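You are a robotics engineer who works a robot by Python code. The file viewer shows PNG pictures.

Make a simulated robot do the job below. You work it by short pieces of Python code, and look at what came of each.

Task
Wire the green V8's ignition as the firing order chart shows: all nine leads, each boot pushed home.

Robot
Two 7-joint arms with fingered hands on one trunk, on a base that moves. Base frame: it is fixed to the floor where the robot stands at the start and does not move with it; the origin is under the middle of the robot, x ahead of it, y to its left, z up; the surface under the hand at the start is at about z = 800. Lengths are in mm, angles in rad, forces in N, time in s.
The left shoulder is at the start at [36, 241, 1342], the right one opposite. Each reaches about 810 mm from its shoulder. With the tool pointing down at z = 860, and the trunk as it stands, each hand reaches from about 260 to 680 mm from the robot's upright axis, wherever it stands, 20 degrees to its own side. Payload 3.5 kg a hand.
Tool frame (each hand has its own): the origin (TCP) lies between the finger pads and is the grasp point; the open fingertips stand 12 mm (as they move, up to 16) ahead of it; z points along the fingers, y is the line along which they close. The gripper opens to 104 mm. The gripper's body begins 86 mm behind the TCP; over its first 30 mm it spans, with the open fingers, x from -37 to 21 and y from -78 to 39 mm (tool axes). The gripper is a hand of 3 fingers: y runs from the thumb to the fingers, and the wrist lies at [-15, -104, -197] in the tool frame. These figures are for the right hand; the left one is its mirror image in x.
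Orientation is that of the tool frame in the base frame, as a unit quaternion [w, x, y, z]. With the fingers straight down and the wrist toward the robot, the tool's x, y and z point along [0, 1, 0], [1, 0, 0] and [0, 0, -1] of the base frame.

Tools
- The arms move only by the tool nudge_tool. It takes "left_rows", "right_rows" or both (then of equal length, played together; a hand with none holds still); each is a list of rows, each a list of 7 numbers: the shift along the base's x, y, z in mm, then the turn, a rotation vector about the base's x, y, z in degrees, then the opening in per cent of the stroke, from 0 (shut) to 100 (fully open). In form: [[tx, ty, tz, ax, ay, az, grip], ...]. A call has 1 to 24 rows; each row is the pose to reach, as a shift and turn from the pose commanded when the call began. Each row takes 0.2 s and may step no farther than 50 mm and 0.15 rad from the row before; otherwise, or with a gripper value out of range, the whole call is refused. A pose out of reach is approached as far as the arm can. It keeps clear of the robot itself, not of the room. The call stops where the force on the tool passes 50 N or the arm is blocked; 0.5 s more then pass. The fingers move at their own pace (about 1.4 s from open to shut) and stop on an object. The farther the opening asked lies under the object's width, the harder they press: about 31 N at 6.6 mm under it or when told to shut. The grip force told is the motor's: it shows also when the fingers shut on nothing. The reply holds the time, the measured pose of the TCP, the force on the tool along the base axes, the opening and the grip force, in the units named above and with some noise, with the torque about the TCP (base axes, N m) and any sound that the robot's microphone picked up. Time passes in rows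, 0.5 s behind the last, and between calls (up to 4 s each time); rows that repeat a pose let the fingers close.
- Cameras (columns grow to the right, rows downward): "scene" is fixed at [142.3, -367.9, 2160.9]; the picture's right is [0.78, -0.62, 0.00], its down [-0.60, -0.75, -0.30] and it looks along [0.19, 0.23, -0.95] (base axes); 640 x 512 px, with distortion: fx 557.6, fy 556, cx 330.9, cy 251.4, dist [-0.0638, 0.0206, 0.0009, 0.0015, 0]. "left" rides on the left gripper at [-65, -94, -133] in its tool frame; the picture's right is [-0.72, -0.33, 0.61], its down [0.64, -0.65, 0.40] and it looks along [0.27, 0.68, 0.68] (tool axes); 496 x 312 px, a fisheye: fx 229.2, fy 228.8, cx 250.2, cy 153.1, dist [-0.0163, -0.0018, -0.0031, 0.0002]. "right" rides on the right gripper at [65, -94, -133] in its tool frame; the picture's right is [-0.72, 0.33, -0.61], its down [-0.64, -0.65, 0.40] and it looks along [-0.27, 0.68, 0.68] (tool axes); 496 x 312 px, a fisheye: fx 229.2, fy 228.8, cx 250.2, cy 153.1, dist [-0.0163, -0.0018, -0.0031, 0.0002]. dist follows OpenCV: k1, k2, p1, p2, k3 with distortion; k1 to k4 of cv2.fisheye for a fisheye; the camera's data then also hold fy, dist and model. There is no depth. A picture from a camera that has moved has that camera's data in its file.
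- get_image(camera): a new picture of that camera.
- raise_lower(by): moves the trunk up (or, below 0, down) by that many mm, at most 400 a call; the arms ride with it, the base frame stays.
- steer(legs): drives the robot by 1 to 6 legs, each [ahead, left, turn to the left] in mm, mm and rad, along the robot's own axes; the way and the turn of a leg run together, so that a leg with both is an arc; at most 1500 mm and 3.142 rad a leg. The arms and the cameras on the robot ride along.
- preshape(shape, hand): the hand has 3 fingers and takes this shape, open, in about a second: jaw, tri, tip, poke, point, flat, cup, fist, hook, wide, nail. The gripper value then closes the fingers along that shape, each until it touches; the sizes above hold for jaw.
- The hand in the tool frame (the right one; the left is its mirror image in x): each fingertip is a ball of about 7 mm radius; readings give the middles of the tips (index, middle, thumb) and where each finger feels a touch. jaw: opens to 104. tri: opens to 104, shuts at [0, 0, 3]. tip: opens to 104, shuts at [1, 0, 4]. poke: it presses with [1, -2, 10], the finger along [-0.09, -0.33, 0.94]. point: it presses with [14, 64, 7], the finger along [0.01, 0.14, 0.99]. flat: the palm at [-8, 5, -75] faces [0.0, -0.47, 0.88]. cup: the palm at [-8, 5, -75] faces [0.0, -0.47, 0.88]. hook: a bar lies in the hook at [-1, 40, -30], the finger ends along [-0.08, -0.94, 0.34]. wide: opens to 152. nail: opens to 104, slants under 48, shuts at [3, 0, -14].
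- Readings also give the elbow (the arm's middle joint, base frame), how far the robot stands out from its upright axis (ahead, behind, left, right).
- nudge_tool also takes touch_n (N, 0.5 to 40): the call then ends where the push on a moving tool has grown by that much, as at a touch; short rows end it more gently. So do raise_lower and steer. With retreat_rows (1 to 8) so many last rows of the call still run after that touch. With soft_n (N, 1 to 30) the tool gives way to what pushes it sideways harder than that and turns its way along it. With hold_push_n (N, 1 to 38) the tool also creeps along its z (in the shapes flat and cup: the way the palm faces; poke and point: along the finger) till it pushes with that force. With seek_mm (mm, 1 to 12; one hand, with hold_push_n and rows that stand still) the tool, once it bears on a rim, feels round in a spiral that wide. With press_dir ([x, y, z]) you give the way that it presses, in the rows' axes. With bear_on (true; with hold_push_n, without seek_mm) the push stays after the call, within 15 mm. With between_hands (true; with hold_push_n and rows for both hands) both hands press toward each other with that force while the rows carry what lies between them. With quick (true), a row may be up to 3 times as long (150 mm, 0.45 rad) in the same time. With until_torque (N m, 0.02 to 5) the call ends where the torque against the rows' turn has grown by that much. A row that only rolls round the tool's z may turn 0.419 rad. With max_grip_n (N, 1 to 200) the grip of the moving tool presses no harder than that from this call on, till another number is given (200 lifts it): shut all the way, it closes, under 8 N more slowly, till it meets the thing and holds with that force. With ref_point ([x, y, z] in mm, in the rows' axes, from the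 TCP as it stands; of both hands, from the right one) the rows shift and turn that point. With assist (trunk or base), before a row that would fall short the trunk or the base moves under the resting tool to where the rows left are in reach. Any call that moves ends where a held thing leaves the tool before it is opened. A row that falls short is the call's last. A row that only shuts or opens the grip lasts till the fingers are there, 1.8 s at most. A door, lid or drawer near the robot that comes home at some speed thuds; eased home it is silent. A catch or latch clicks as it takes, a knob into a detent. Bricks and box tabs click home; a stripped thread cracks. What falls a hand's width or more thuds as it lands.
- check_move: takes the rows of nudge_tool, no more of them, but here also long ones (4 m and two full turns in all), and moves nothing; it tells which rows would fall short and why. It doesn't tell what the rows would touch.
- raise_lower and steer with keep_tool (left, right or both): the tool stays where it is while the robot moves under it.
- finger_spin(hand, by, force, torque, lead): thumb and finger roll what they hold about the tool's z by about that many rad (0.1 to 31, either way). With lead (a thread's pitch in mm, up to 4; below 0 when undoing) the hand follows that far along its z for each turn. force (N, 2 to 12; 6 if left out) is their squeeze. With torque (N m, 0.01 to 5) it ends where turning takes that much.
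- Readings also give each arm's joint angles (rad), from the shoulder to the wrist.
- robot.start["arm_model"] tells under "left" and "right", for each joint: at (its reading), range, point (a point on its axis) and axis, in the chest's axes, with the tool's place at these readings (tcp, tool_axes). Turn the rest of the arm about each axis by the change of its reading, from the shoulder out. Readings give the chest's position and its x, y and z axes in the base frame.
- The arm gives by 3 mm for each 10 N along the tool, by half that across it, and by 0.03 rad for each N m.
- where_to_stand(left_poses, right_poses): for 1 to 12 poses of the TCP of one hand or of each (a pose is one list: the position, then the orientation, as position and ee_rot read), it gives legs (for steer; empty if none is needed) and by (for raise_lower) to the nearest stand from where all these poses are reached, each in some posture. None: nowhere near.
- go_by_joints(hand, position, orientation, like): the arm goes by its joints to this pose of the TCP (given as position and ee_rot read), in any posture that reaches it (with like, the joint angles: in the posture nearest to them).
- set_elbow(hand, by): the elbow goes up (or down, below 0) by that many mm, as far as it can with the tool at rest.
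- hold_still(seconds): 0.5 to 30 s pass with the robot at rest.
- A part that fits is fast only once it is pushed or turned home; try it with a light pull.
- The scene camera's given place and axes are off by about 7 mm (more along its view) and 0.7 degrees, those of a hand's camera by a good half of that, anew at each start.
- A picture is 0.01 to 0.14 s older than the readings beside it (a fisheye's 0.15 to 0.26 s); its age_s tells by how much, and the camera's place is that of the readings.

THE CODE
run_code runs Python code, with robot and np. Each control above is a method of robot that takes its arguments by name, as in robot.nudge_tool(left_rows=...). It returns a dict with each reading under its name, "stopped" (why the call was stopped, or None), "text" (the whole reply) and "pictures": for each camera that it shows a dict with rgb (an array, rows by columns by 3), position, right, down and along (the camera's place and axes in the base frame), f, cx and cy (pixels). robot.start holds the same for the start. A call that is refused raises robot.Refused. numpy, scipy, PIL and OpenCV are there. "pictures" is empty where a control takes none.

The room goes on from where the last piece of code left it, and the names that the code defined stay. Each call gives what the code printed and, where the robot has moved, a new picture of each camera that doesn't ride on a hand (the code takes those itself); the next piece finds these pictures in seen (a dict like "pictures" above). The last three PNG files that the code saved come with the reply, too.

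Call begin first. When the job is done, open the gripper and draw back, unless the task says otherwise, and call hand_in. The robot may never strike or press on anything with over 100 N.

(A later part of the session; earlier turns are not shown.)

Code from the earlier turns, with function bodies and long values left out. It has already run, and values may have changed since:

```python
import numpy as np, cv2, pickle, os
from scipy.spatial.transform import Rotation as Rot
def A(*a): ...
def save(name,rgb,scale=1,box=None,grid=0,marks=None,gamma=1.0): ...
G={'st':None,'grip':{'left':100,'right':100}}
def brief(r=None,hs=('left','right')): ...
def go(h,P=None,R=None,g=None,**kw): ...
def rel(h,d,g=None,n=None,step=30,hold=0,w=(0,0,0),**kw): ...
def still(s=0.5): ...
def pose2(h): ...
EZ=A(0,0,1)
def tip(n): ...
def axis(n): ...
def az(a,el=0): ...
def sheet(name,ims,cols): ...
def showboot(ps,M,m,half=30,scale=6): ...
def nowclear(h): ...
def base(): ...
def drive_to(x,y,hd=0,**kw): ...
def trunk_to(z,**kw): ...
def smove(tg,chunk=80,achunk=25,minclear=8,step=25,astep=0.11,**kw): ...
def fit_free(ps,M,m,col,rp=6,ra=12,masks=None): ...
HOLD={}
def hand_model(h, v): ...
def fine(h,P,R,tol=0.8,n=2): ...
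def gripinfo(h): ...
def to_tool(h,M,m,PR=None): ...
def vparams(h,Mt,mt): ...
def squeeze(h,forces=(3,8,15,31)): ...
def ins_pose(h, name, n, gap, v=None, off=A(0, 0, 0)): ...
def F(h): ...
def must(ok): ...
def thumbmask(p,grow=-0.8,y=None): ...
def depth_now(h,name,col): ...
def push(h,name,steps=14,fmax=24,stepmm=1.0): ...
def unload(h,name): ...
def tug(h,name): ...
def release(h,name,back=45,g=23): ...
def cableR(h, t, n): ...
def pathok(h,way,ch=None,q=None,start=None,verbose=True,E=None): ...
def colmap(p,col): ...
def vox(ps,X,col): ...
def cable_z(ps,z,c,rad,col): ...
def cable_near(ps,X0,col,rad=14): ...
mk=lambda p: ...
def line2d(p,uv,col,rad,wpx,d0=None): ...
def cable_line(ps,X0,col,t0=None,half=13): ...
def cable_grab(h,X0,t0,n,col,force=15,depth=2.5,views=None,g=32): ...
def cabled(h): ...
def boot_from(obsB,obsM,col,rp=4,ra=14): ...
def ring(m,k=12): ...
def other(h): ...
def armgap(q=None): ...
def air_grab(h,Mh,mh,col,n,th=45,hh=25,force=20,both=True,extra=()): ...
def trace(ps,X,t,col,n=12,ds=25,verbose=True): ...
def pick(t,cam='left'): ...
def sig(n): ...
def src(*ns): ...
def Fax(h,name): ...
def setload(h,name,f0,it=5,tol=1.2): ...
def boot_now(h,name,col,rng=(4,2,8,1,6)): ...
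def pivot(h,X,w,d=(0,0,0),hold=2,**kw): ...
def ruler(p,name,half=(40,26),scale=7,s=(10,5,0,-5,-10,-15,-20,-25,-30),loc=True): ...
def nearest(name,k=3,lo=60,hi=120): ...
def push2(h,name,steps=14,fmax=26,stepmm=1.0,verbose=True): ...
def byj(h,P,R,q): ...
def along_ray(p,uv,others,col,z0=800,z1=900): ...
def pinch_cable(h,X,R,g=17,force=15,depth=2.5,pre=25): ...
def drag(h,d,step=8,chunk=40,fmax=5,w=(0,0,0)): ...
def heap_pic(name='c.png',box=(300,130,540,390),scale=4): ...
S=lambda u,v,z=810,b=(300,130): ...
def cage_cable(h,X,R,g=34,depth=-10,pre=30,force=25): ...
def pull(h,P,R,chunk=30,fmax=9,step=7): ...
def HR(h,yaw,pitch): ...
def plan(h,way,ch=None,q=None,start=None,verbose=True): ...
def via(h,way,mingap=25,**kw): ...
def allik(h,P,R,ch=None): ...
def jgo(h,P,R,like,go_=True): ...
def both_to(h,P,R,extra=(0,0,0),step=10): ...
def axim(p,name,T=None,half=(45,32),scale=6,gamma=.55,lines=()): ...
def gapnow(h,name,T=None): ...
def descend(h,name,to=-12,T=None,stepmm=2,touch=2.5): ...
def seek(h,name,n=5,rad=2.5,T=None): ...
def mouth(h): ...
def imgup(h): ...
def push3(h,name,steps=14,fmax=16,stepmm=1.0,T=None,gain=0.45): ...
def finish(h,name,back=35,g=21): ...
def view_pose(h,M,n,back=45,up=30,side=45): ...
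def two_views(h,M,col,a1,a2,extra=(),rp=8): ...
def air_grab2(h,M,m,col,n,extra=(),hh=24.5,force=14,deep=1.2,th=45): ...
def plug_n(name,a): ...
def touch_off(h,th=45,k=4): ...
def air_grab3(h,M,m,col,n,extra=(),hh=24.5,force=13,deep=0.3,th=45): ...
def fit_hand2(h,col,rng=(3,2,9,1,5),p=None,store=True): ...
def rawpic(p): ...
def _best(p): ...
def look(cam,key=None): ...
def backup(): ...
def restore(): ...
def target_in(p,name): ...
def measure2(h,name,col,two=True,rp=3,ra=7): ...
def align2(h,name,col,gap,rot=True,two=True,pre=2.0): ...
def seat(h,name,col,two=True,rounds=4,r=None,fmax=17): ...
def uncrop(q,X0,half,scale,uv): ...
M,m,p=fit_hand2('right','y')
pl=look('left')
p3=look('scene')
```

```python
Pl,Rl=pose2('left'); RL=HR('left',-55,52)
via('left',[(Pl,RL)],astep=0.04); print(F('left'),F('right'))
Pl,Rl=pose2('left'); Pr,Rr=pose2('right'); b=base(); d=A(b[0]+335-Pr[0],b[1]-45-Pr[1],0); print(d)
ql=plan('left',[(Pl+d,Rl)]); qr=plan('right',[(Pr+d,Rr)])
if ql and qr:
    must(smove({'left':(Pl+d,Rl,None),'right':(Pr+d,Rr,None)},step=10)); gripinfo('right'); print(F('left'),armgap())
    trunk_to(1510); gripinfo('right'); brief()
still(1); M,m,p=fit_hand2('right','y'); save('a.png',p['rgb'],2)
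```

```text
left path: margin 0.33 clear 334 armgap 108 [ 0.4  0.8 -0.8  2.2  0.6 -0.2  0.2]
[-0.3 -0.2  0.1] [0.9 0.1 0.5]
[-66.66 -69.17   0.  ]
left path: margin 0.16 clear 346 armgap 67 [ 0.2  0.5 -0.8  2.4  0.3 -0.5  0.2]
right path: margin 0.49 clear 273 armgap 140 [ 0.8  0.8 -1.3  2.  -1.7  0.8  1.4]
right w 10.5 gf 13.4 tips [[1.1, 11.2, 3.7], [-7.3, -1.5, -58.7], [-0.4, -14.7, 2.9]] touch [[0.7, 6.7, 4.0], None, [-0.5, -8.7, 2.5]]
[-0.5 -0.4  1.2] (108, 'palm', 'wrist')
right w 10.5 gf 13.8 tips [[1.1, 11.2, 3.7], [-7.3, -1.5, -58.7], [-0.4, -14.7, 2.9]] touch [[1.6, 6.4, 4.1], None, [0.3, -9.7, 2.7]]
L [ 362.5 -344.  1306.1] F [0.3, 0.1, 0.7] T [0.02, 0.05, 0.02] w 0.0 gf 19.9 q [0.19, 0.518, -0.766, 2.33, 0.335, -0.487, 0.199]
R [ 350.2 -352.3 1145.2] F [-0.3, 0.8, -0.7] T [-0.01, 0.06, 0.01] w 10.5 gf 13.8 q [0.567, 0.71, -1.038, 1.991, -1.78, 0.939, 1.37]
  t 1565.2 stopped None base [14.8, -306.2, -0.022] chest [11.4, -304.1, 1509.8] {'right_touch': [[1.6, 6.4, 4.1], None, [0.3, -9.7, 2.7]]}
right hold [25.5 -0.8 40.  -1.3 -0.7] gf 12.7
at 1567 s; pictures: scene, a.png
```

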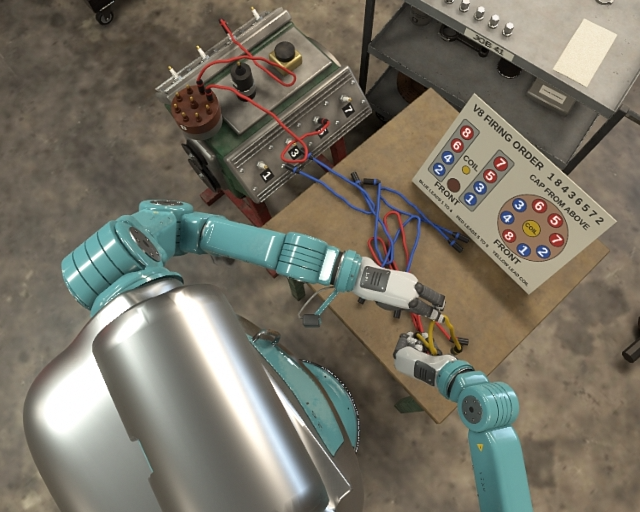

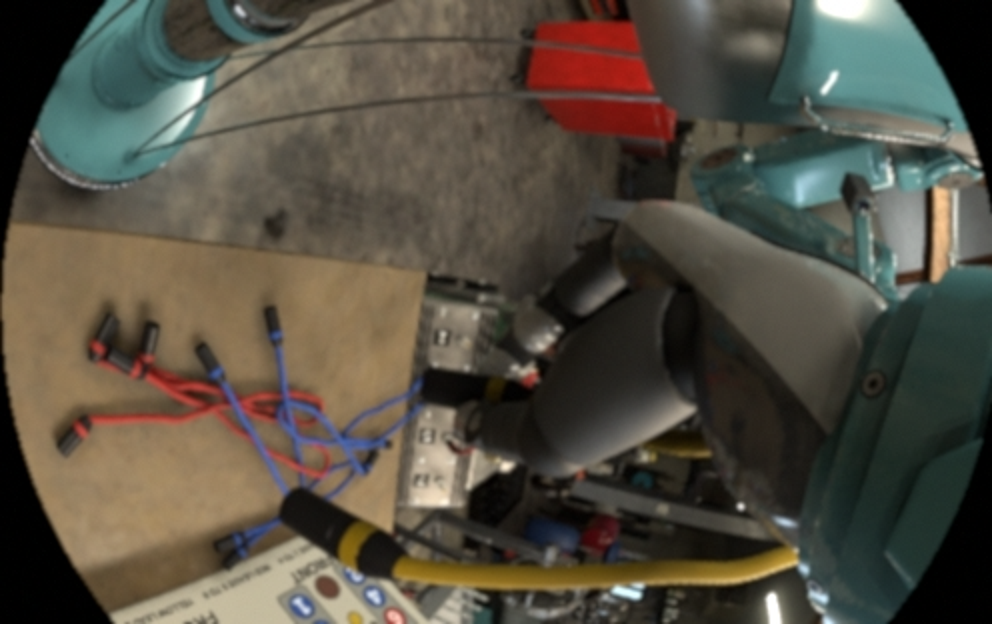

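```python
names=[k for k,v in list(globals().items()) if callable(v) and getattr(v,'__code__',None) is not None]
still(0.5); brief()
print(base(), G['st']['chest position'])
p=look('scene'); save('a.png',p['rgb'],2)
pr=look('right'); pl=look('left')
save('b.png',np.hstack([pl['rgb'],pr['rgb']]),2)
```

```text
L [ 362.7 -344.  1306.7] F [-1.0, -1.1, 0.6] T [0.01, 0.04, 0.02] w 0.0 gf 20.4 q [0.192, 0.518, -0.766, 2.332, 0.335, -0.489, 0.199]
R [ 349.6 -350.5 1143.8] F [0.3, -1.2, -1.3] T [0.01, 0.03, 0.03] w 10.5 gf 13.0 q [0.567, 0.712, -1.038, 1.993, -1.78, 0.939, 1.372]
  t 1567.3 stopped None base [14.8, -306.2, -0.022] chest [11.2, -304.1, 1509.9] {'left_mean force': [-0.37, 0.06, 0.92], 'right_mean force': [-0.2, -0.18, -0.97], 'right_touch': [[1.7, 6.7, 3.1], None, [0.5, -8.1, 3.9]]}
[  14.8  -306.2    -0.02] [11.2, -304.1, 1509.9]
at 1567 s; pictures: scene, a.png, b.png
```

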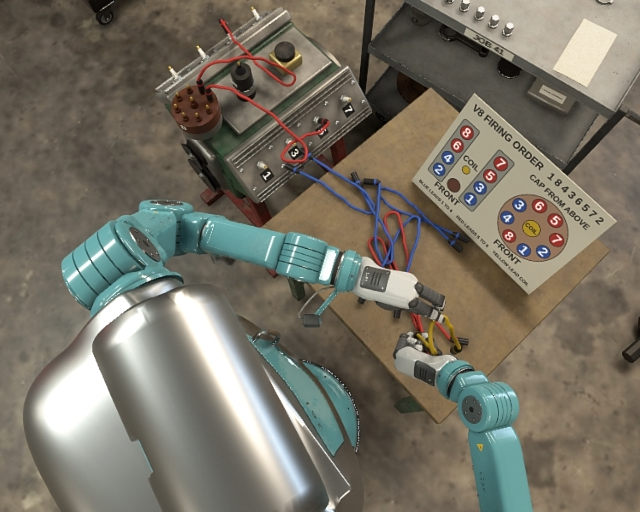

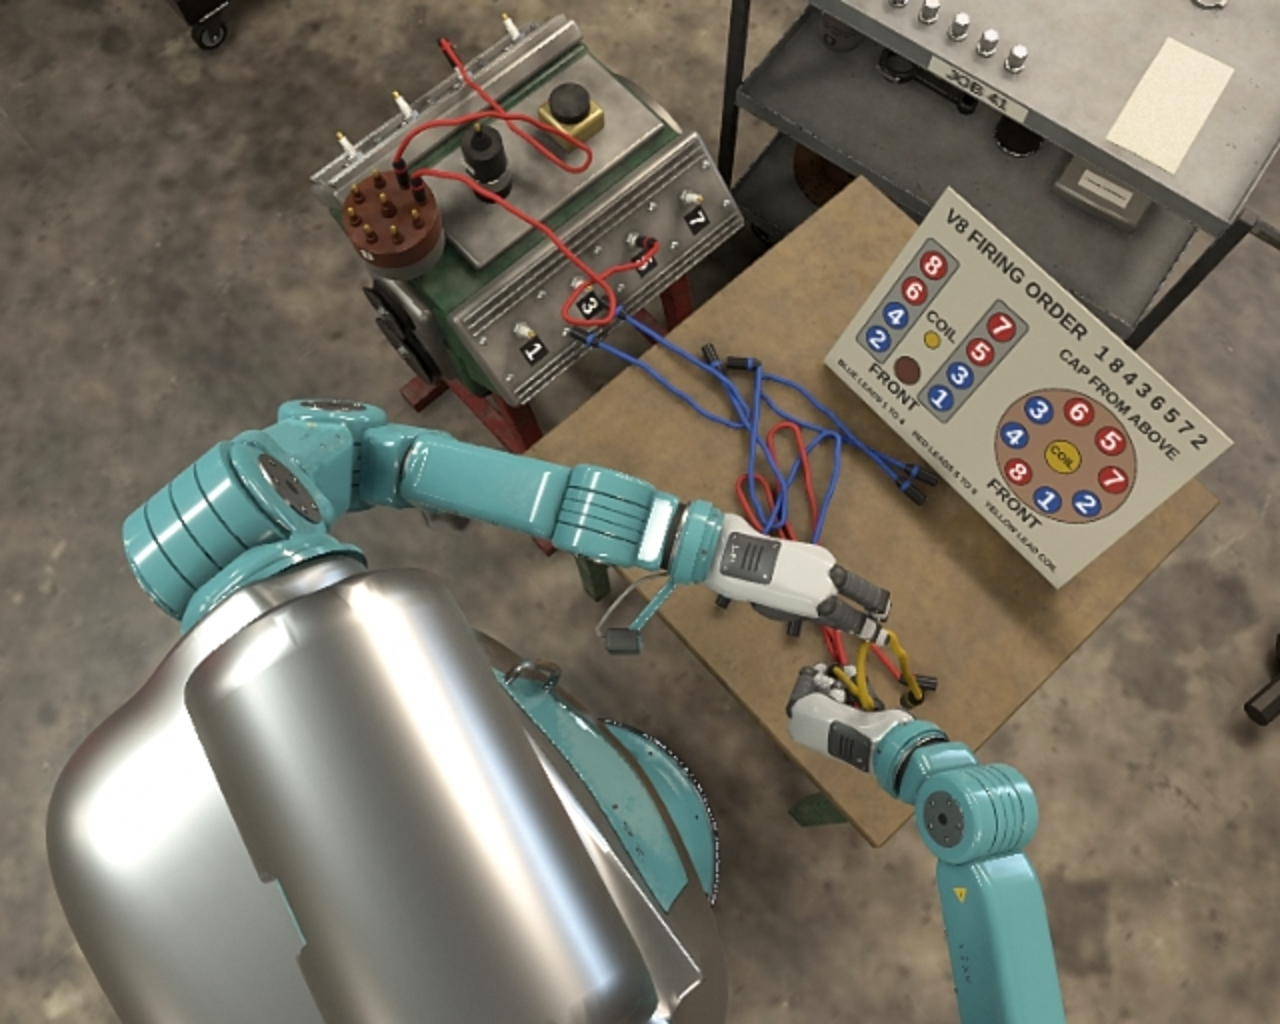

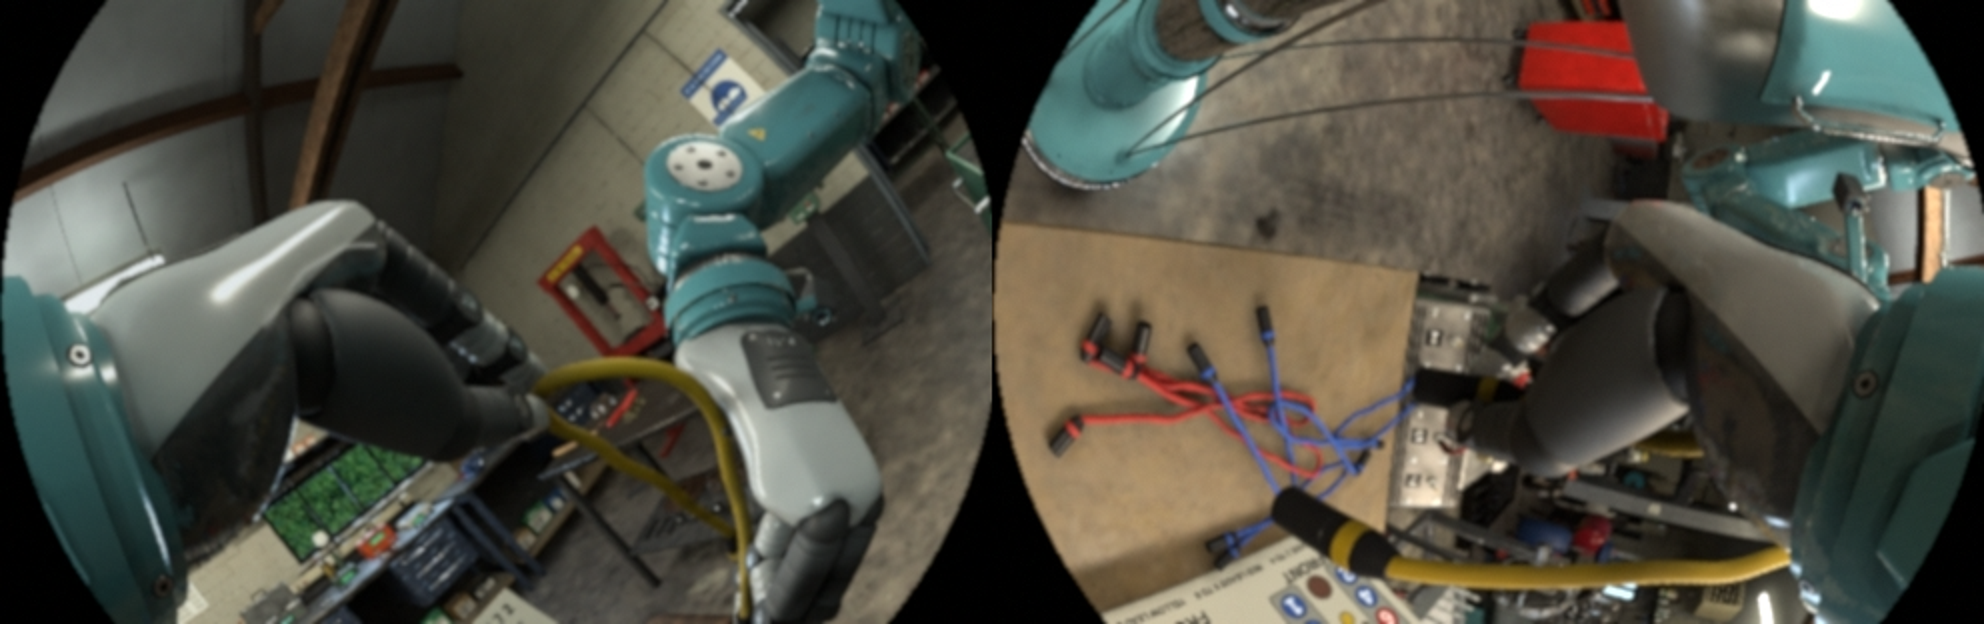

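```python
print(nowclear('left'),nowclear('right'))
drive_to(10,480); brief()
P,R=ins_pose('right','c0',az(225),45); print(P.round(1), pose2('right')[0].round(1))
print(Rot.from_matrix(R@pose2('right')[1].T).as_rotvec()*57.3)
pr=look('right'); pl=look('left')
save('b.png',np.hstack([pl['rgb'],pr['rgb']]),2)
```

```text
{'upper': 426, 'fore': 430, 'wrist': 503, 'cam': 511, 'palm': 517} {'upper': 536, 'fore': 465, 'wrist': 416, 'cam': 390, 'palm': 384}
L [ 351.4  469.3 1305.3] F [0.0, 0.0, 0.3] T [0.0, 0.02, -0.01] w 0.0 gf 20.0 q [0.192, 0.518, -0.766, 2.332, 0.335, -0.489, 0.199]
R [ 337.7  460.8 1144.6] F [-0.2, -0.6, -1.6] T [-0.04, 0.01, 0.02] w 10.5 gf 12.6 q [0.567, 0.712, -1.038, 1.993, -1.78, 0.939, 1.372]
  t 1573.4 stopped None base [-5.1, 497.0, 0.012] chest [-1.8, 495.2, 1509.2] {'left_mean force': [-0.09, -0.19, 0.67], 'right_mean force': [0.32, 0.3, -1.38], 'right_touch': [[1.2, 7.1, 4.2], None, [0.4, -8.8, 3.1]]}
[ 334.6  435.1 1050.2] [ 337.5  460.6 1144.6]
[ 3.15  5.16 -2.96]
at 1574 s; pictures: scene, b.png
```

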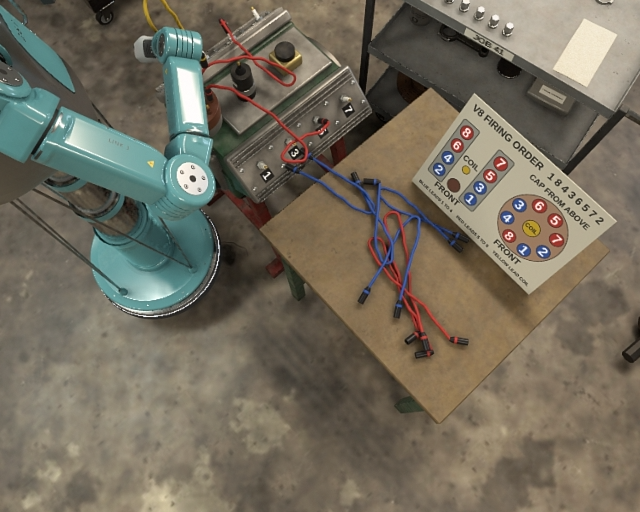

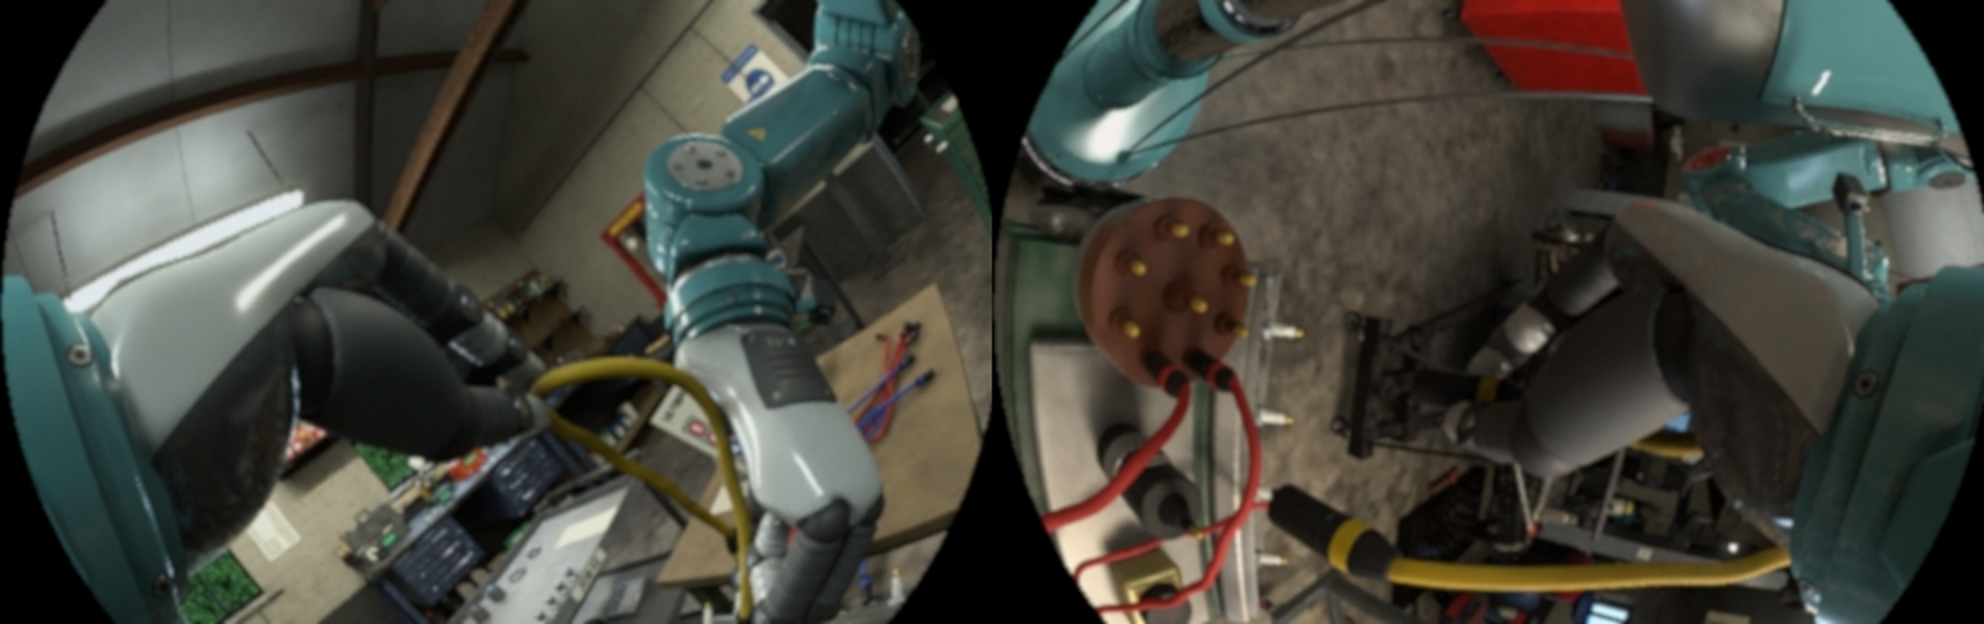

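```python
P,R=ins_pose('right','c0',az(225),70)
print(plan('right',[(P,R)]))
both_to('right',P,R)
trunk_to(1470,keep_tool='both'); still(0.6); brief()
pr=look('right'); pl=look('left')
save('b.png',np.hstack([pl['rgb'],pr['rgb']]),2)
```

```text
right path: margin 0.62 clear 141 armgap 144 [ 0.5  0.7 -1.1  1.8 -1.6  0.8  1.1]
(array([ 0.46,  0.73, -1.05,  1.78, -1.57,  0.82,  1.09]), np.float64(0.6176120689578632), 141, 144)
L [ 346.5  442.4 1239.4] F [-0.1, -0.6, -0.6] T [0.01, 0.02, 0.01] w 0.0 gf 20.5 q [0.143, 0.433, -0.819, 2.243, 0.257, -0.433, 0.152]
R [ 335.2  435.8 1077.1] F [0.3, -0.4, -0.8] T [-0.04, 0.01, 0.01] w 10.6 gf 13.0 q [0.489, 0.768, -1.007, 1.902, -1.604, 0.873, 1.213]
  t 1578.6 stopped None base [-5.1, 497.0, 0.012] chest [0.8, 496.6, 1471.1] {'left_mean force': [0.09, -0.07, 0.32], 'right_mean force': [0.21, 0.43, -0.73], 'right_touch': [[1.5, 7.1, 4.3], None, [-0.6, -8.8, 3.2]]}
at 1579 s; pictures: scene, b.png
```

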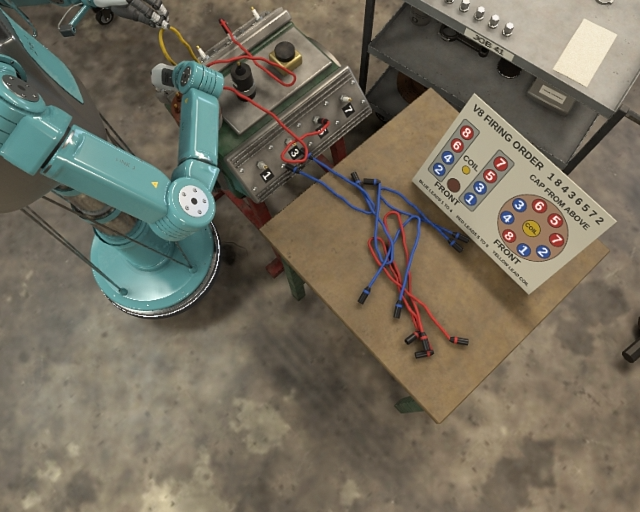

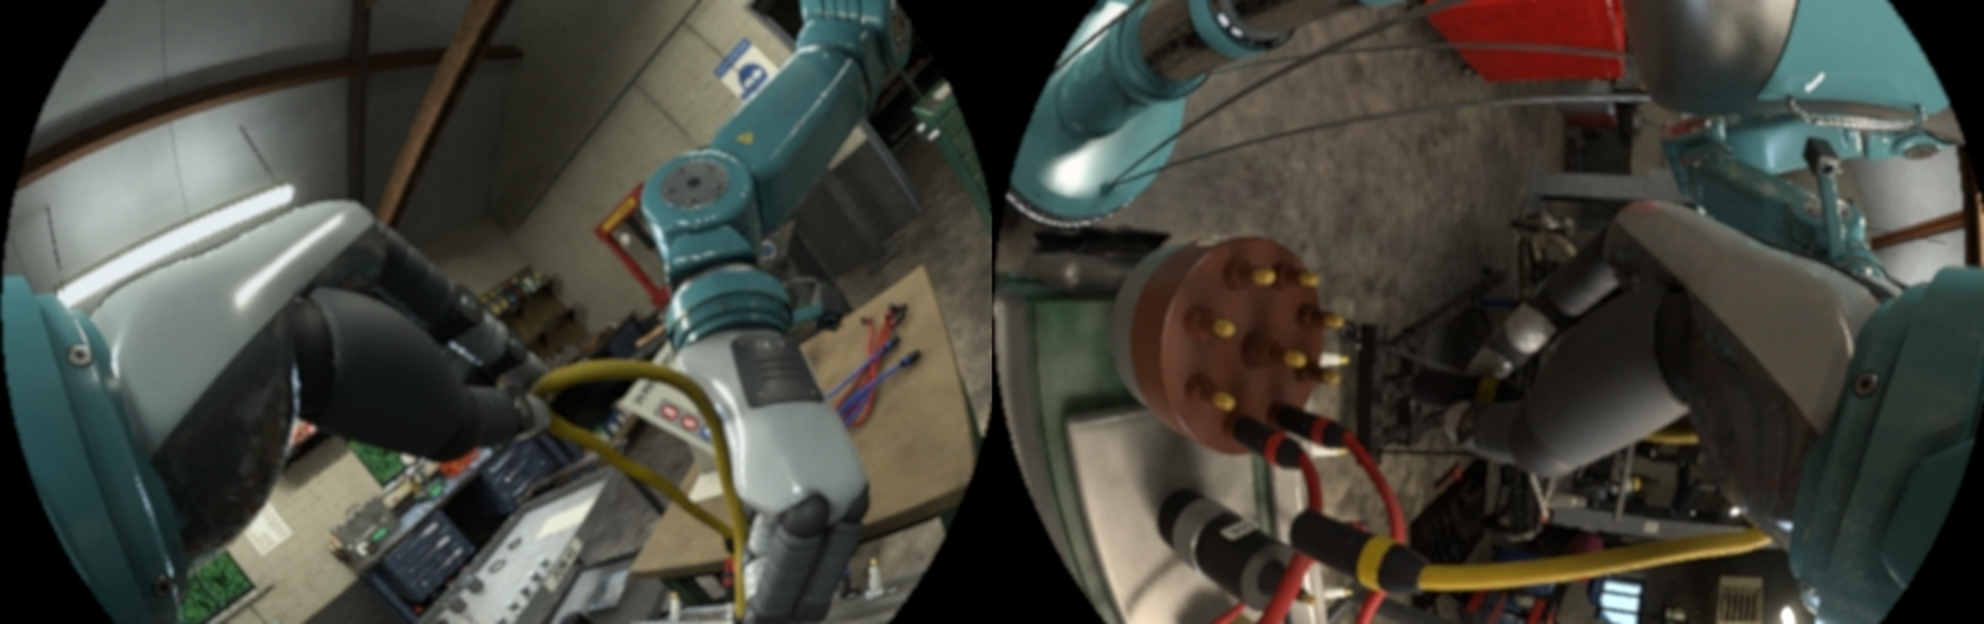

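```python
P,R=ins_pose('right','c0',az(225),25)
both_to('right',P,R); fine('right',P,R)
r=measure2('right','c0','y',two=False)
pr=look('right'); pl=look('left')
save('b.png',np.hstack([pl['rgb'],pr['rgb']]),2)
sheet('a.png',r['ims'],2); print(F('left'),F('right'))
```

```text
hold [24.7 -1.1 41.9 -1.4 -0.7] score 22 | lat [-2.3 -2.2  0. ] gap 24.1 tilt 1.8 [(6, False)]  [-0.  0. -0.]
[ 0.18 -0.2   0.68] [ 0.61  0.02 -0.83]
at 1582 s; pictures: scene, b.png, a.png
```

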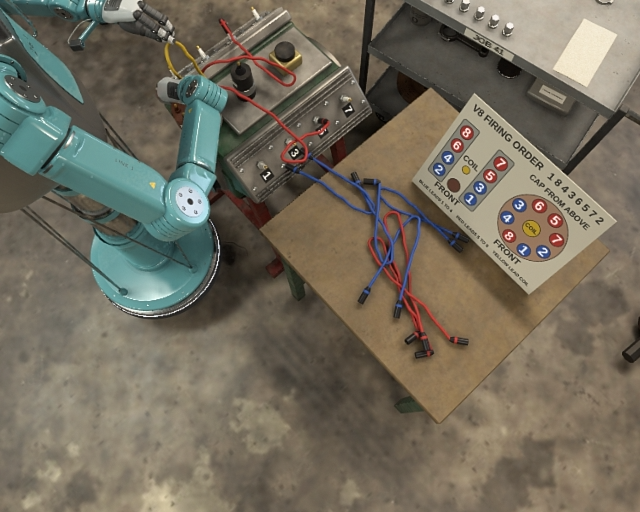

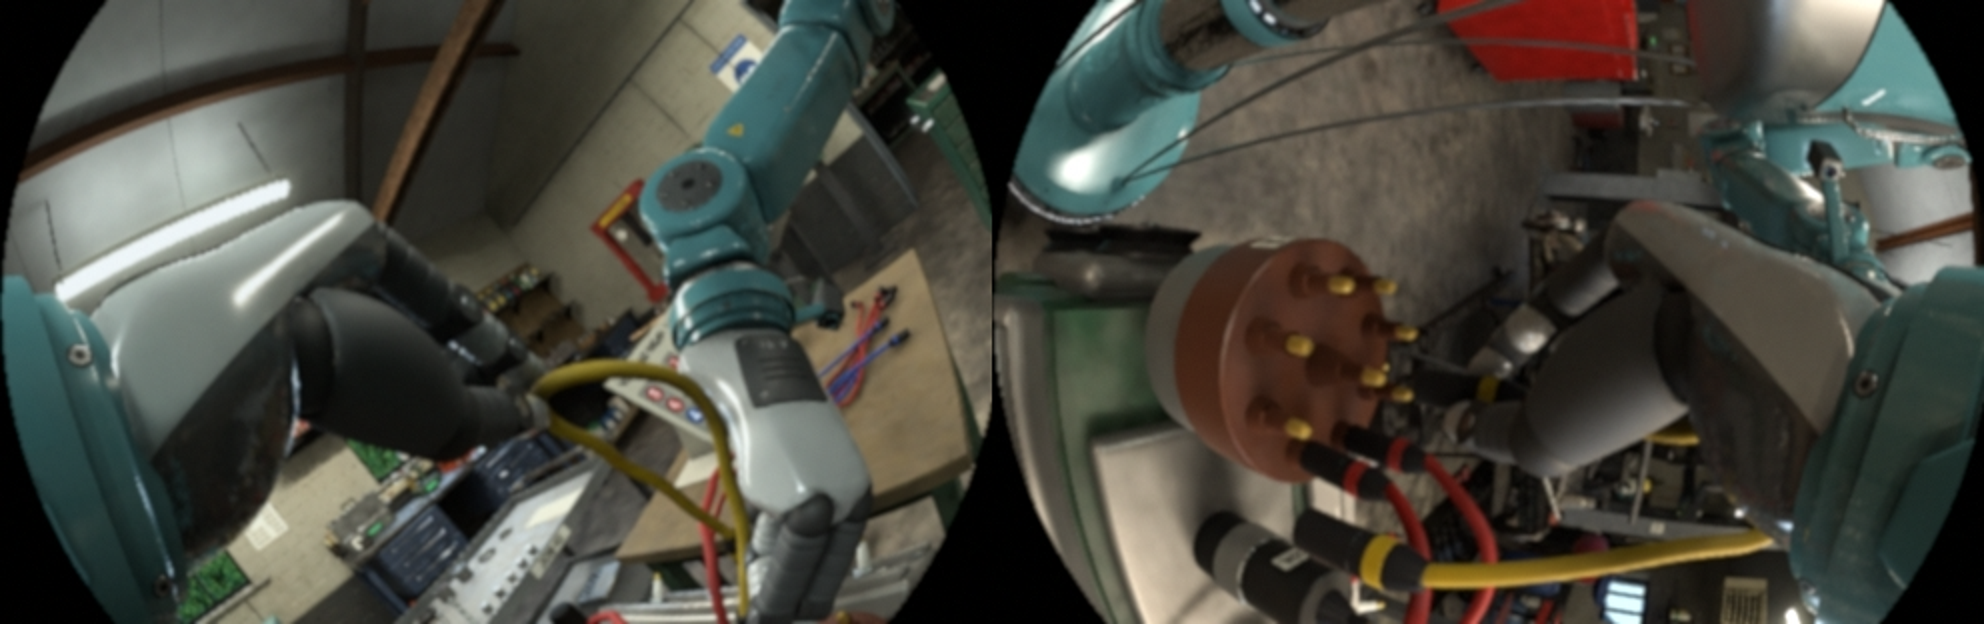

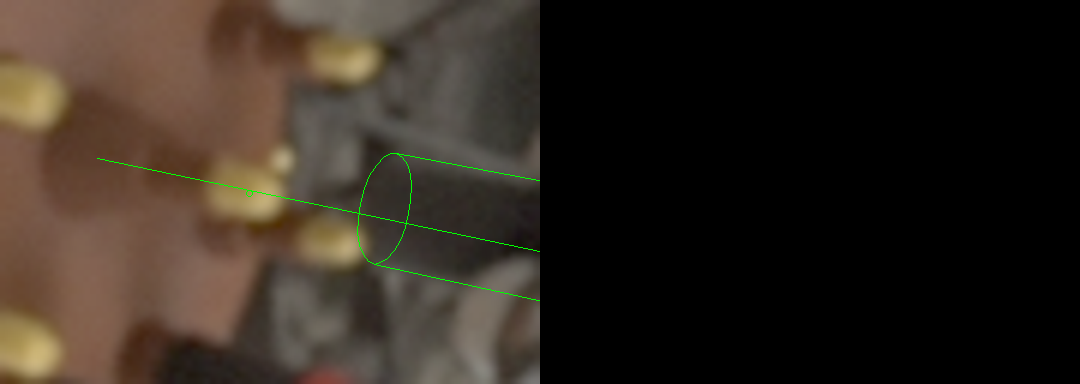

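```python
rel('left',(0,0,-18))
r=align2('right','c0','y',12,rot=True,two=False)
ims=r['ims'] if isinstance(r,dict) else []
r=align2('right','c0','y',7,rot=False,two=False)
r=measure2('right','c0','y',two=False)
sheet('a.png',ims+r['ims'],2); print(F('left'),F('right'))
```

```text
hold [25.2 -1.2 44.  -1.4 -2.1] score 23 | lat [-2.4 -3.3  0. ] gap 23.7 tilt 4.2 [(6, False)]  [-0. -0.  0.]
hold [24.3 -1.5 39.6 -1.3 -1.2] score 23 | lat [1.1 1.9 0. ] gap 12.9 tilt 5.1 [(5, False)]  [-0.  0.  0.]
hold [24.4 -1.6 39.  -1.3 -0.6] score 25 | lat [0.1 0.4 0. ] gap 6.1 tilt 5.9 [(5, False)]  [-0.  0. -0.]
[ 0.23 -0.37  0.67] [ 0.2  -0.43 -1.26]
at 1589 s; pictures: scene, a.png
```

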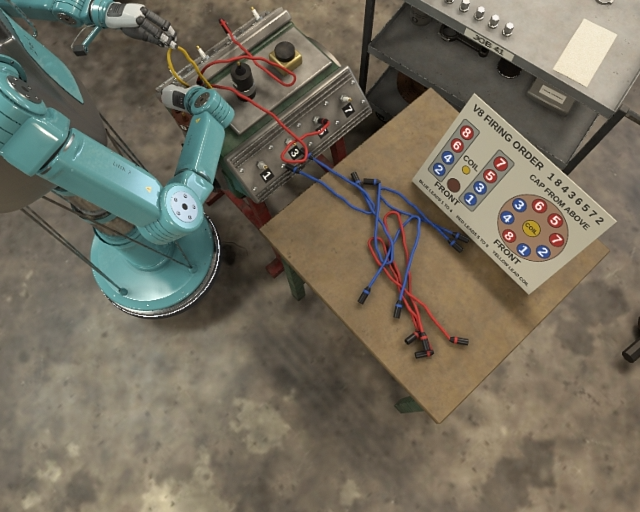

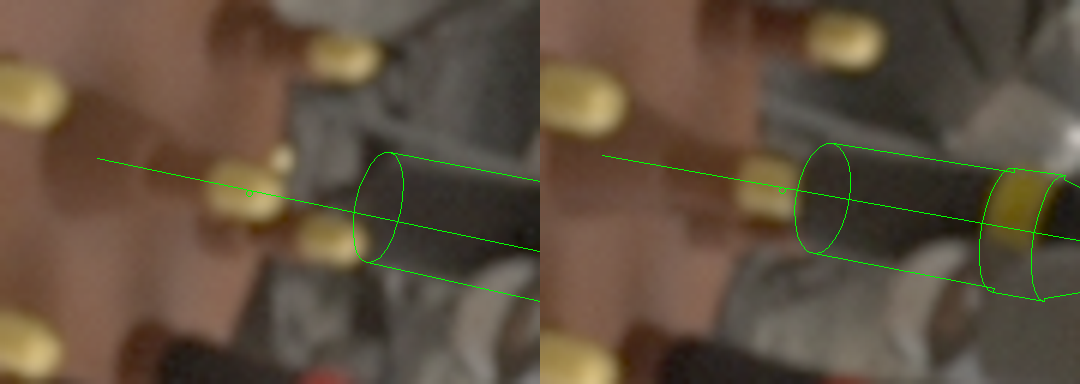

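```python
T=r['T']; print(T-tip('c0'))
HOLD['right']=A(24.6,-1.4,40.7,-1.3,-0.9)
P,R=pose2('right'); Mt,mt=hand_model('right',HOLD['right']); M=P+R@Mt; m=R@mt; ax=axis('c0')
w=np.degrees(np.cross(m,-ax)); print(w, M-T)
d=(T+ax*7)-M
pivot('right',M,w,d=d)
r=measure2('right','c0','y',two=False); ims=r['ims']
rel('left',(0,0,-12))
descend('right','c0',to=-12,T=T)
r=measure2('right','c0','y',two=False); ims+=r['ims']
sheet('a.png',ims,2); print(F('left'),F('right'))
```

```text
[2.3  1.35 1.15]
[-4.41  0.1   0.  ] [-0.74 -0.13  6.  ]
hold [24.4 -1.4 39.  -1.2 -0.5] score 23 | lat [0.7 0.9 0. ] gap 7.3 tilt 1.8 [(5, False)]  [-0. -0. -0.]
  gap -7.3 F 1.9 [0.1 1.  0. ]
  gap -9.6 F 5.2 [-0.3  0.2  0. ]
descend ends at gap -9.6
hold [23.5 -1.4 40.4 -1.2 -1.3] score 24 | lat [-0.3  1.7  0. ] gap -9.3 tilt 0.5 [(5, False)]  [-0.  0. -0.]
[-0.3  -0.18  0.55] [-0.3   0.17  4.7 ]
at 1602 s; pictures: scene, a.png
```

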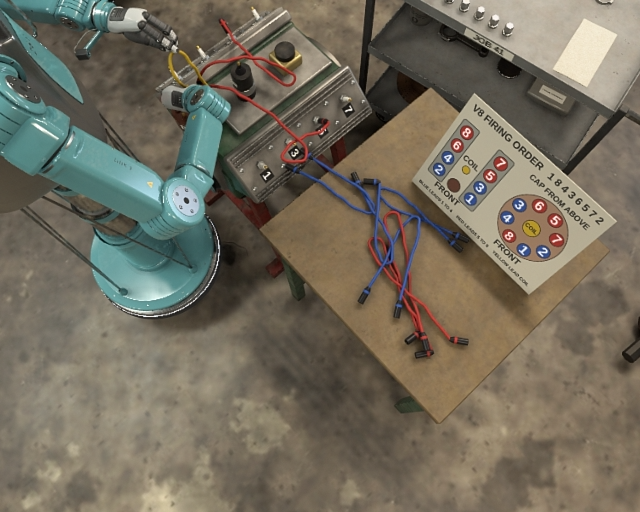

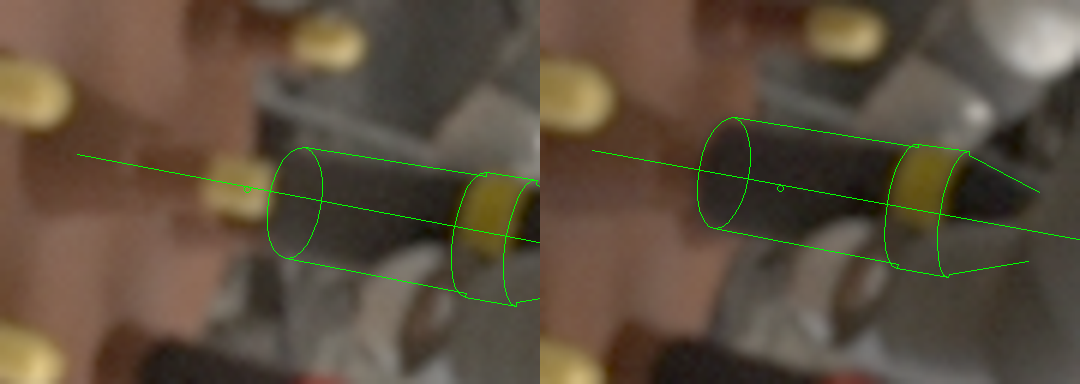

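```python
rel('left',(0,0,-8))
squeeze('right',(20,))
o=push2('right','c0',steps=8,fmax=11)
r=measure2('right','c0','y',two=False); sheet('a.png',r['ims'],2); print(F('left'),F('right'))
```

```text
20 right w 8.8 gf 19.8 tips [[1.1, 11.2, 3.7], [-7.3, -1.5, -58.7], [-1.5, -13.7, 2.8]] touch [[-0.1, 7.1, 4.8], None, [-1.0, -8.8, 3.2]]
 1 went -0.3 [1.5 0.1 0. ] F -2.0 [-2.2  0.1  0. ]  8.8 20.5 [-0.5, -13.9, 3.0]
 2 went -0.1 [1.5 0.2 0. ] F 1.0 [-1.5 -0.2  0. ]  8.8 20.3 [-1.0, -13.8, 3.2]
 3 went 1.8 [1.3 0.7 0. ] F 3.3 [-1.2 -0.1  0. ]  8.9 19.7 [-2.4, -12.6, 1.5]
 4 went 1.9 [0.9 0.9 0. ] F 3.7 [-0.9 -0.1  0. ]  8.9 20.5 [-2.4, -12.6, 1.5]
 5 went 2.5 [1.4 0.5 0. ] F 5.1 [-1.3 -0.2  0. ]  8.9 19.6 [-3.4, -13.4, 2.5]
 6 went 2.1 [0.8 0.1 0. ] F 4.7 [-1.4  0.2  0. ]  8.9 19.4 [-3.4, -13.4, 2.5]
 7 went 2.5 [0.5 0.4 0. ] F 6.0 [-1.4 -0.8  0. ]  8.9 20.4 [-3.4, -13.4, 2.5]
 8 went 2.6 [ 0.1 -0.4  0. ] F 7.0 [-1.5 -0.1  0. ]  8.9 19.8 [-3.4, -13.4, 2.5]
hold [20.8 -1.3 41.3 -1.1 -0.1] score 24 | lat [-0.3  1.5  0. ] gap -11.0 tilt 1.2 [(4, False)]  [0. 0. 0.]
[-0.16 -0.45  0.57] [-1.62  0.01  7.17]
at 1611 s; pictures: scene, a.png
```

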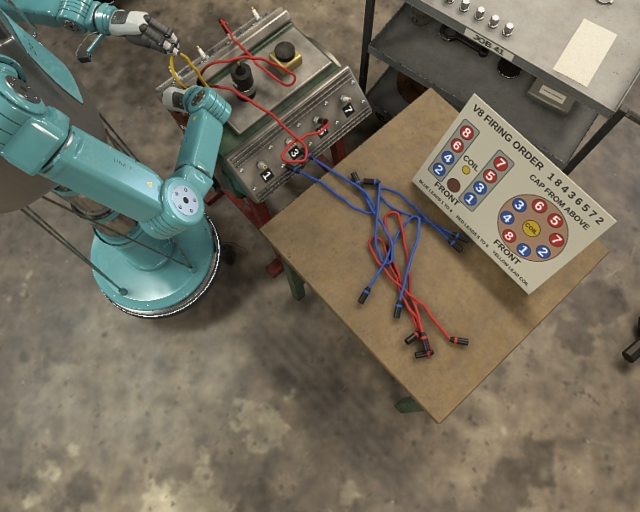

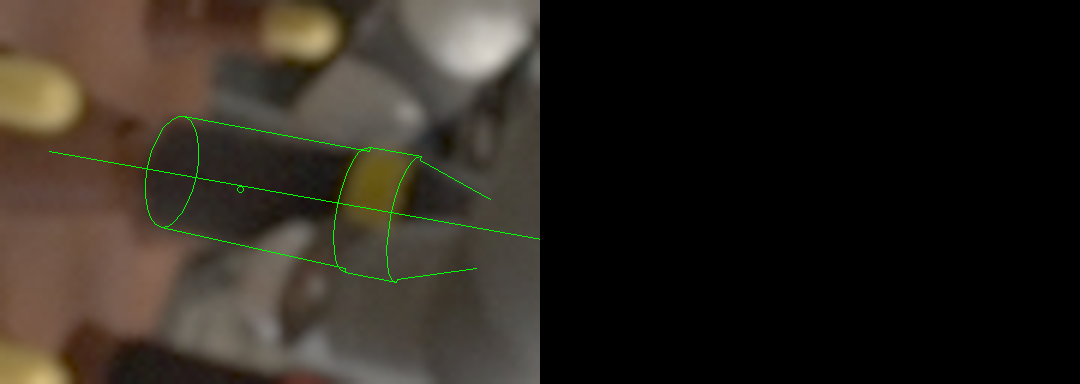

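```python
o=push2('right','c0',steps=6,fmax=12)
ok=seat('right','c0','y',two=False); print(ok, F('left'))
```

```text
1 went 1.0 [-0.1  0.5  0. ] F 7.9 [-1.5 -0.4  0. ]  8.9 20.3 [-3.4, -13.4, 2.5]
 2 went 1.4 [-0.4  0.3  0. ] F 10.1 [-1.  -0.5  0. ]  8.9 20.3 [-4.2, -12.9, 2.5]
 3 went 1.8 [-0.6  1.2  0. ] F 10.1 [-2.1 -0.5  0. ]  8.9 19.6 [-4.2, -12.9, 2.5]
 4 went 2.3 [0.  0.6 0. ] F 12.5 [-2.  -0.3  0. ]  9.4 19.5 [-4.2, -12.9, 2.5]
hold [19.8 -1.2 41.8 -1.1  0. ] score 23 | lat [-0.3  1.   0. ] gap -11.2 tilt 1.4 [(3, False)]  [0. 0. 0.]
 1 went 1.2 [0.8 0.7 0. ] F 13.1 [-2.8 -1.   0. ]  9.4 19.7 [-4.2, -12.9, 2.5]
 2 went 2.2 [1.  0.7 0. ] F 14.5 [-2.  -2.1  0. ]  9.4 19.8 [-5.4, -12.4, 2.3]
 3 went 2.4 [1.3 0.2 0. ] F 15.4 [-3.6 -1.5  0. ]  9.4 20.0 [-5.9, -11.7, 1.6]
hold [18.6 -1.2 42.2 -1.3 -0.6] score 22 | lat [-0.3  1.7  0. ] gap -12.1 tilt 1.2 [(3, False)]  [-0. -0.  0.]
 1 went 0.6 [-0.3 -0.3  0. ] F 17.1 [-3.6 -1.9  0. ]  9.4 20.2 [-6.0, -12.1, 2.1]
hold [17.7 -1.1 42.3 -1.3 -1. ] score 22 | lat [-0.2  0.2  0. ] gap -11.1 tilt 1.1 [(2, False)]  [ 0. -0. -0.]
 1 went 0.0 [-0.   0.1  0. ] F 17.6 [-3.8 -2.3  0. ]  9.4 20.0 [-6.0, -12.1, 2.1]
hold [17.4 -1.  43.5 -1.4 -2.4] score 22 | lat [-0.2 -1.3  0. ] gap -10.6 tilt 2.5 [(2, False)]  [ 0. -0.  0.]
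pivot [ 2.4 -0.7  0. ] F 16.5 [-3.7 -1.6  0. ] 
 1 went 0.9 [-0.3  0.2  0. ] F 16.4 [-3.3 -1.   0. ]  9.4 20.0 [-6.0, -12.1, 2.1]
 2 went 2.3 [-0.1  0.6  0. ] F 15.7 [-4.8 -1.7  0. ]  9.4 19.7 [-5.9, -11.6, 1.0]
 3 went 4.0 [-0.3  0.6  0. ] F 15.8 [-4.2  0.2  0. ]  9.4 19.6 [-6.9, -12.2, 0.8]
False [-0.19  0.11  0.46]
at 1622 s; pictures: scene, a.png
```

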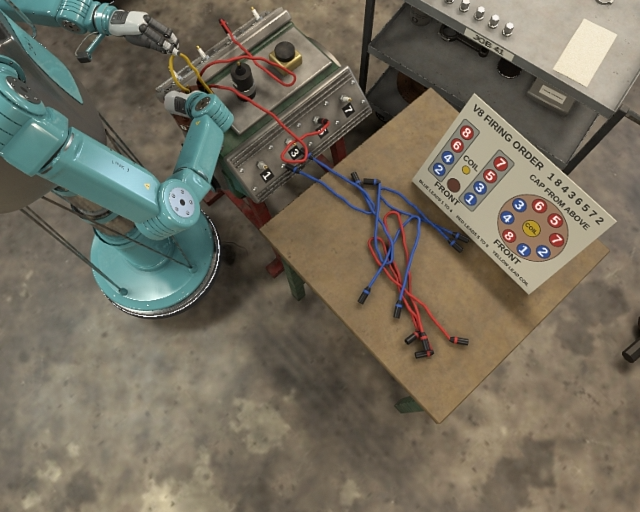

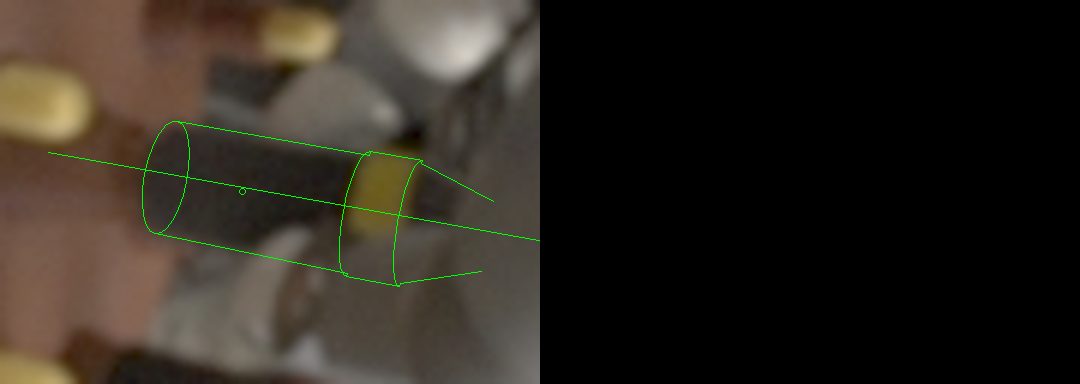

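```python
setload('right','c0',1.0); print(F('right'), F('left'))
rel('right',(0,0,0),g=19,hold=4,max_grip_n=200); still(0.5); print(F('right')); gripinfo('right')
p=look('right'); P,R=pose2('right')
Mb,mb,sc=fit_free([p],T-11*EZ,-EZ,'y',rp=3,ra=6,masks=[thumbmask(p)])[:3]
print(Mb-T, mb, sc, 'hold',vparams('right',*to_tool('right',Mb,mb)))
sheet('a.png',showboot([p],Mb,mb,half=40,scale=8)+[ruler(p,'c0')],2)
```

```text
[-2.4   1.83  0.48] [-0.26  0.1   0.39]
[-0.05  0.03 -0.05]
right w 21.9 gf 0.0 tips [[1.1, 17.1, 3.9], [-9.2, -3.5, -47.1], [-0.2, -17.8, 3.0]] touch None
[  0.22   0.71 -12.65] [-0.01  0.02 -1.  ] 21.85346406334147 hold [14.44 -2.6  42.53 -0.32 -1.08]
c0 [0. 0. 0.] {} dist 181 view 72
at 1629 s; pictures: scene, a.png
```

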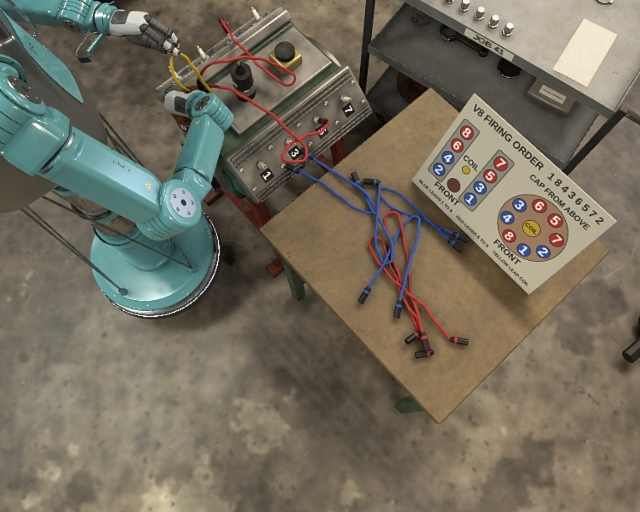

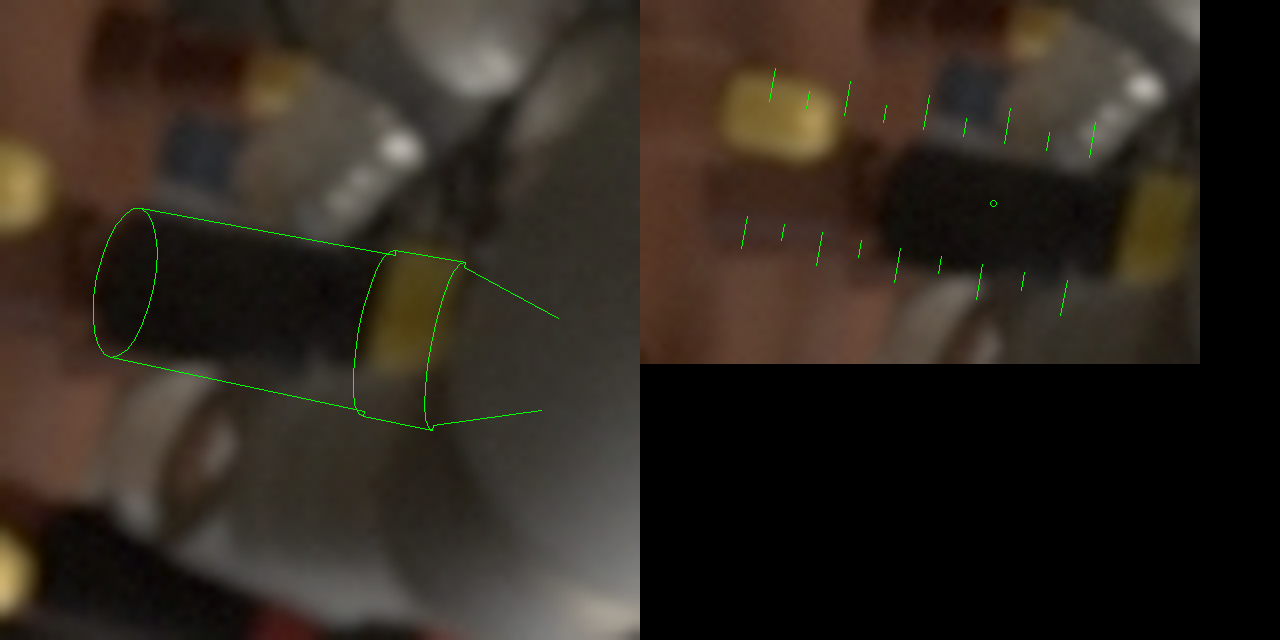

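```python
def regrip(h,name,Mb,hh=37,lat=-0.3,force=20):
    ax=axis(name); P,R=pose2(h)
    v=vparams(h,*to_tool(h,Mb,-ax)); v2=v.copy(); v2[0]=hh; v2[1]=lat; v2[3]=-0.6
    Mt,mt=hand_model(h,v2)
    fine(h,Mb-R@Mt,R) if False else None
    go(h,Mb-R@Mt,R,step=6,hold=1); fine(h,Mb-R@Mt,R)
    print('F open',F(h)); squeeze(h,(6,force)); HOLD[h]=v2; print(Fax(h,name))
regrip('right','c0',Mb)
p=look('right'); sheet('a.png',[axim(p,'c0',T,half=(60,35))],1)
```

```text
F open [-0.4  0.2  0.8]
6 right w 10.8 gf 5.5 tips [[0.9, 13.0, 3.8], [-7.0, -2.8, -53.2], [0.0, -13.4, 3.1]] touch [[1.5, 8.6, 5.2], None, [1.4, -7.0, 2.9]]
20 right w 9.4 gf 11.6 tips [[0.9, 13.0, 3.8], [-8.0, -2.1, -57.6], [-0.2, -11.5, 3.2]] touch [[1.2, 9.1, 5.1], None, [0.7, -6.7, 4.7]]
(1.35, array([ 0.28, -0.1 ,  0.  ]))
at 1634 s; pictures: scene, a.png
```

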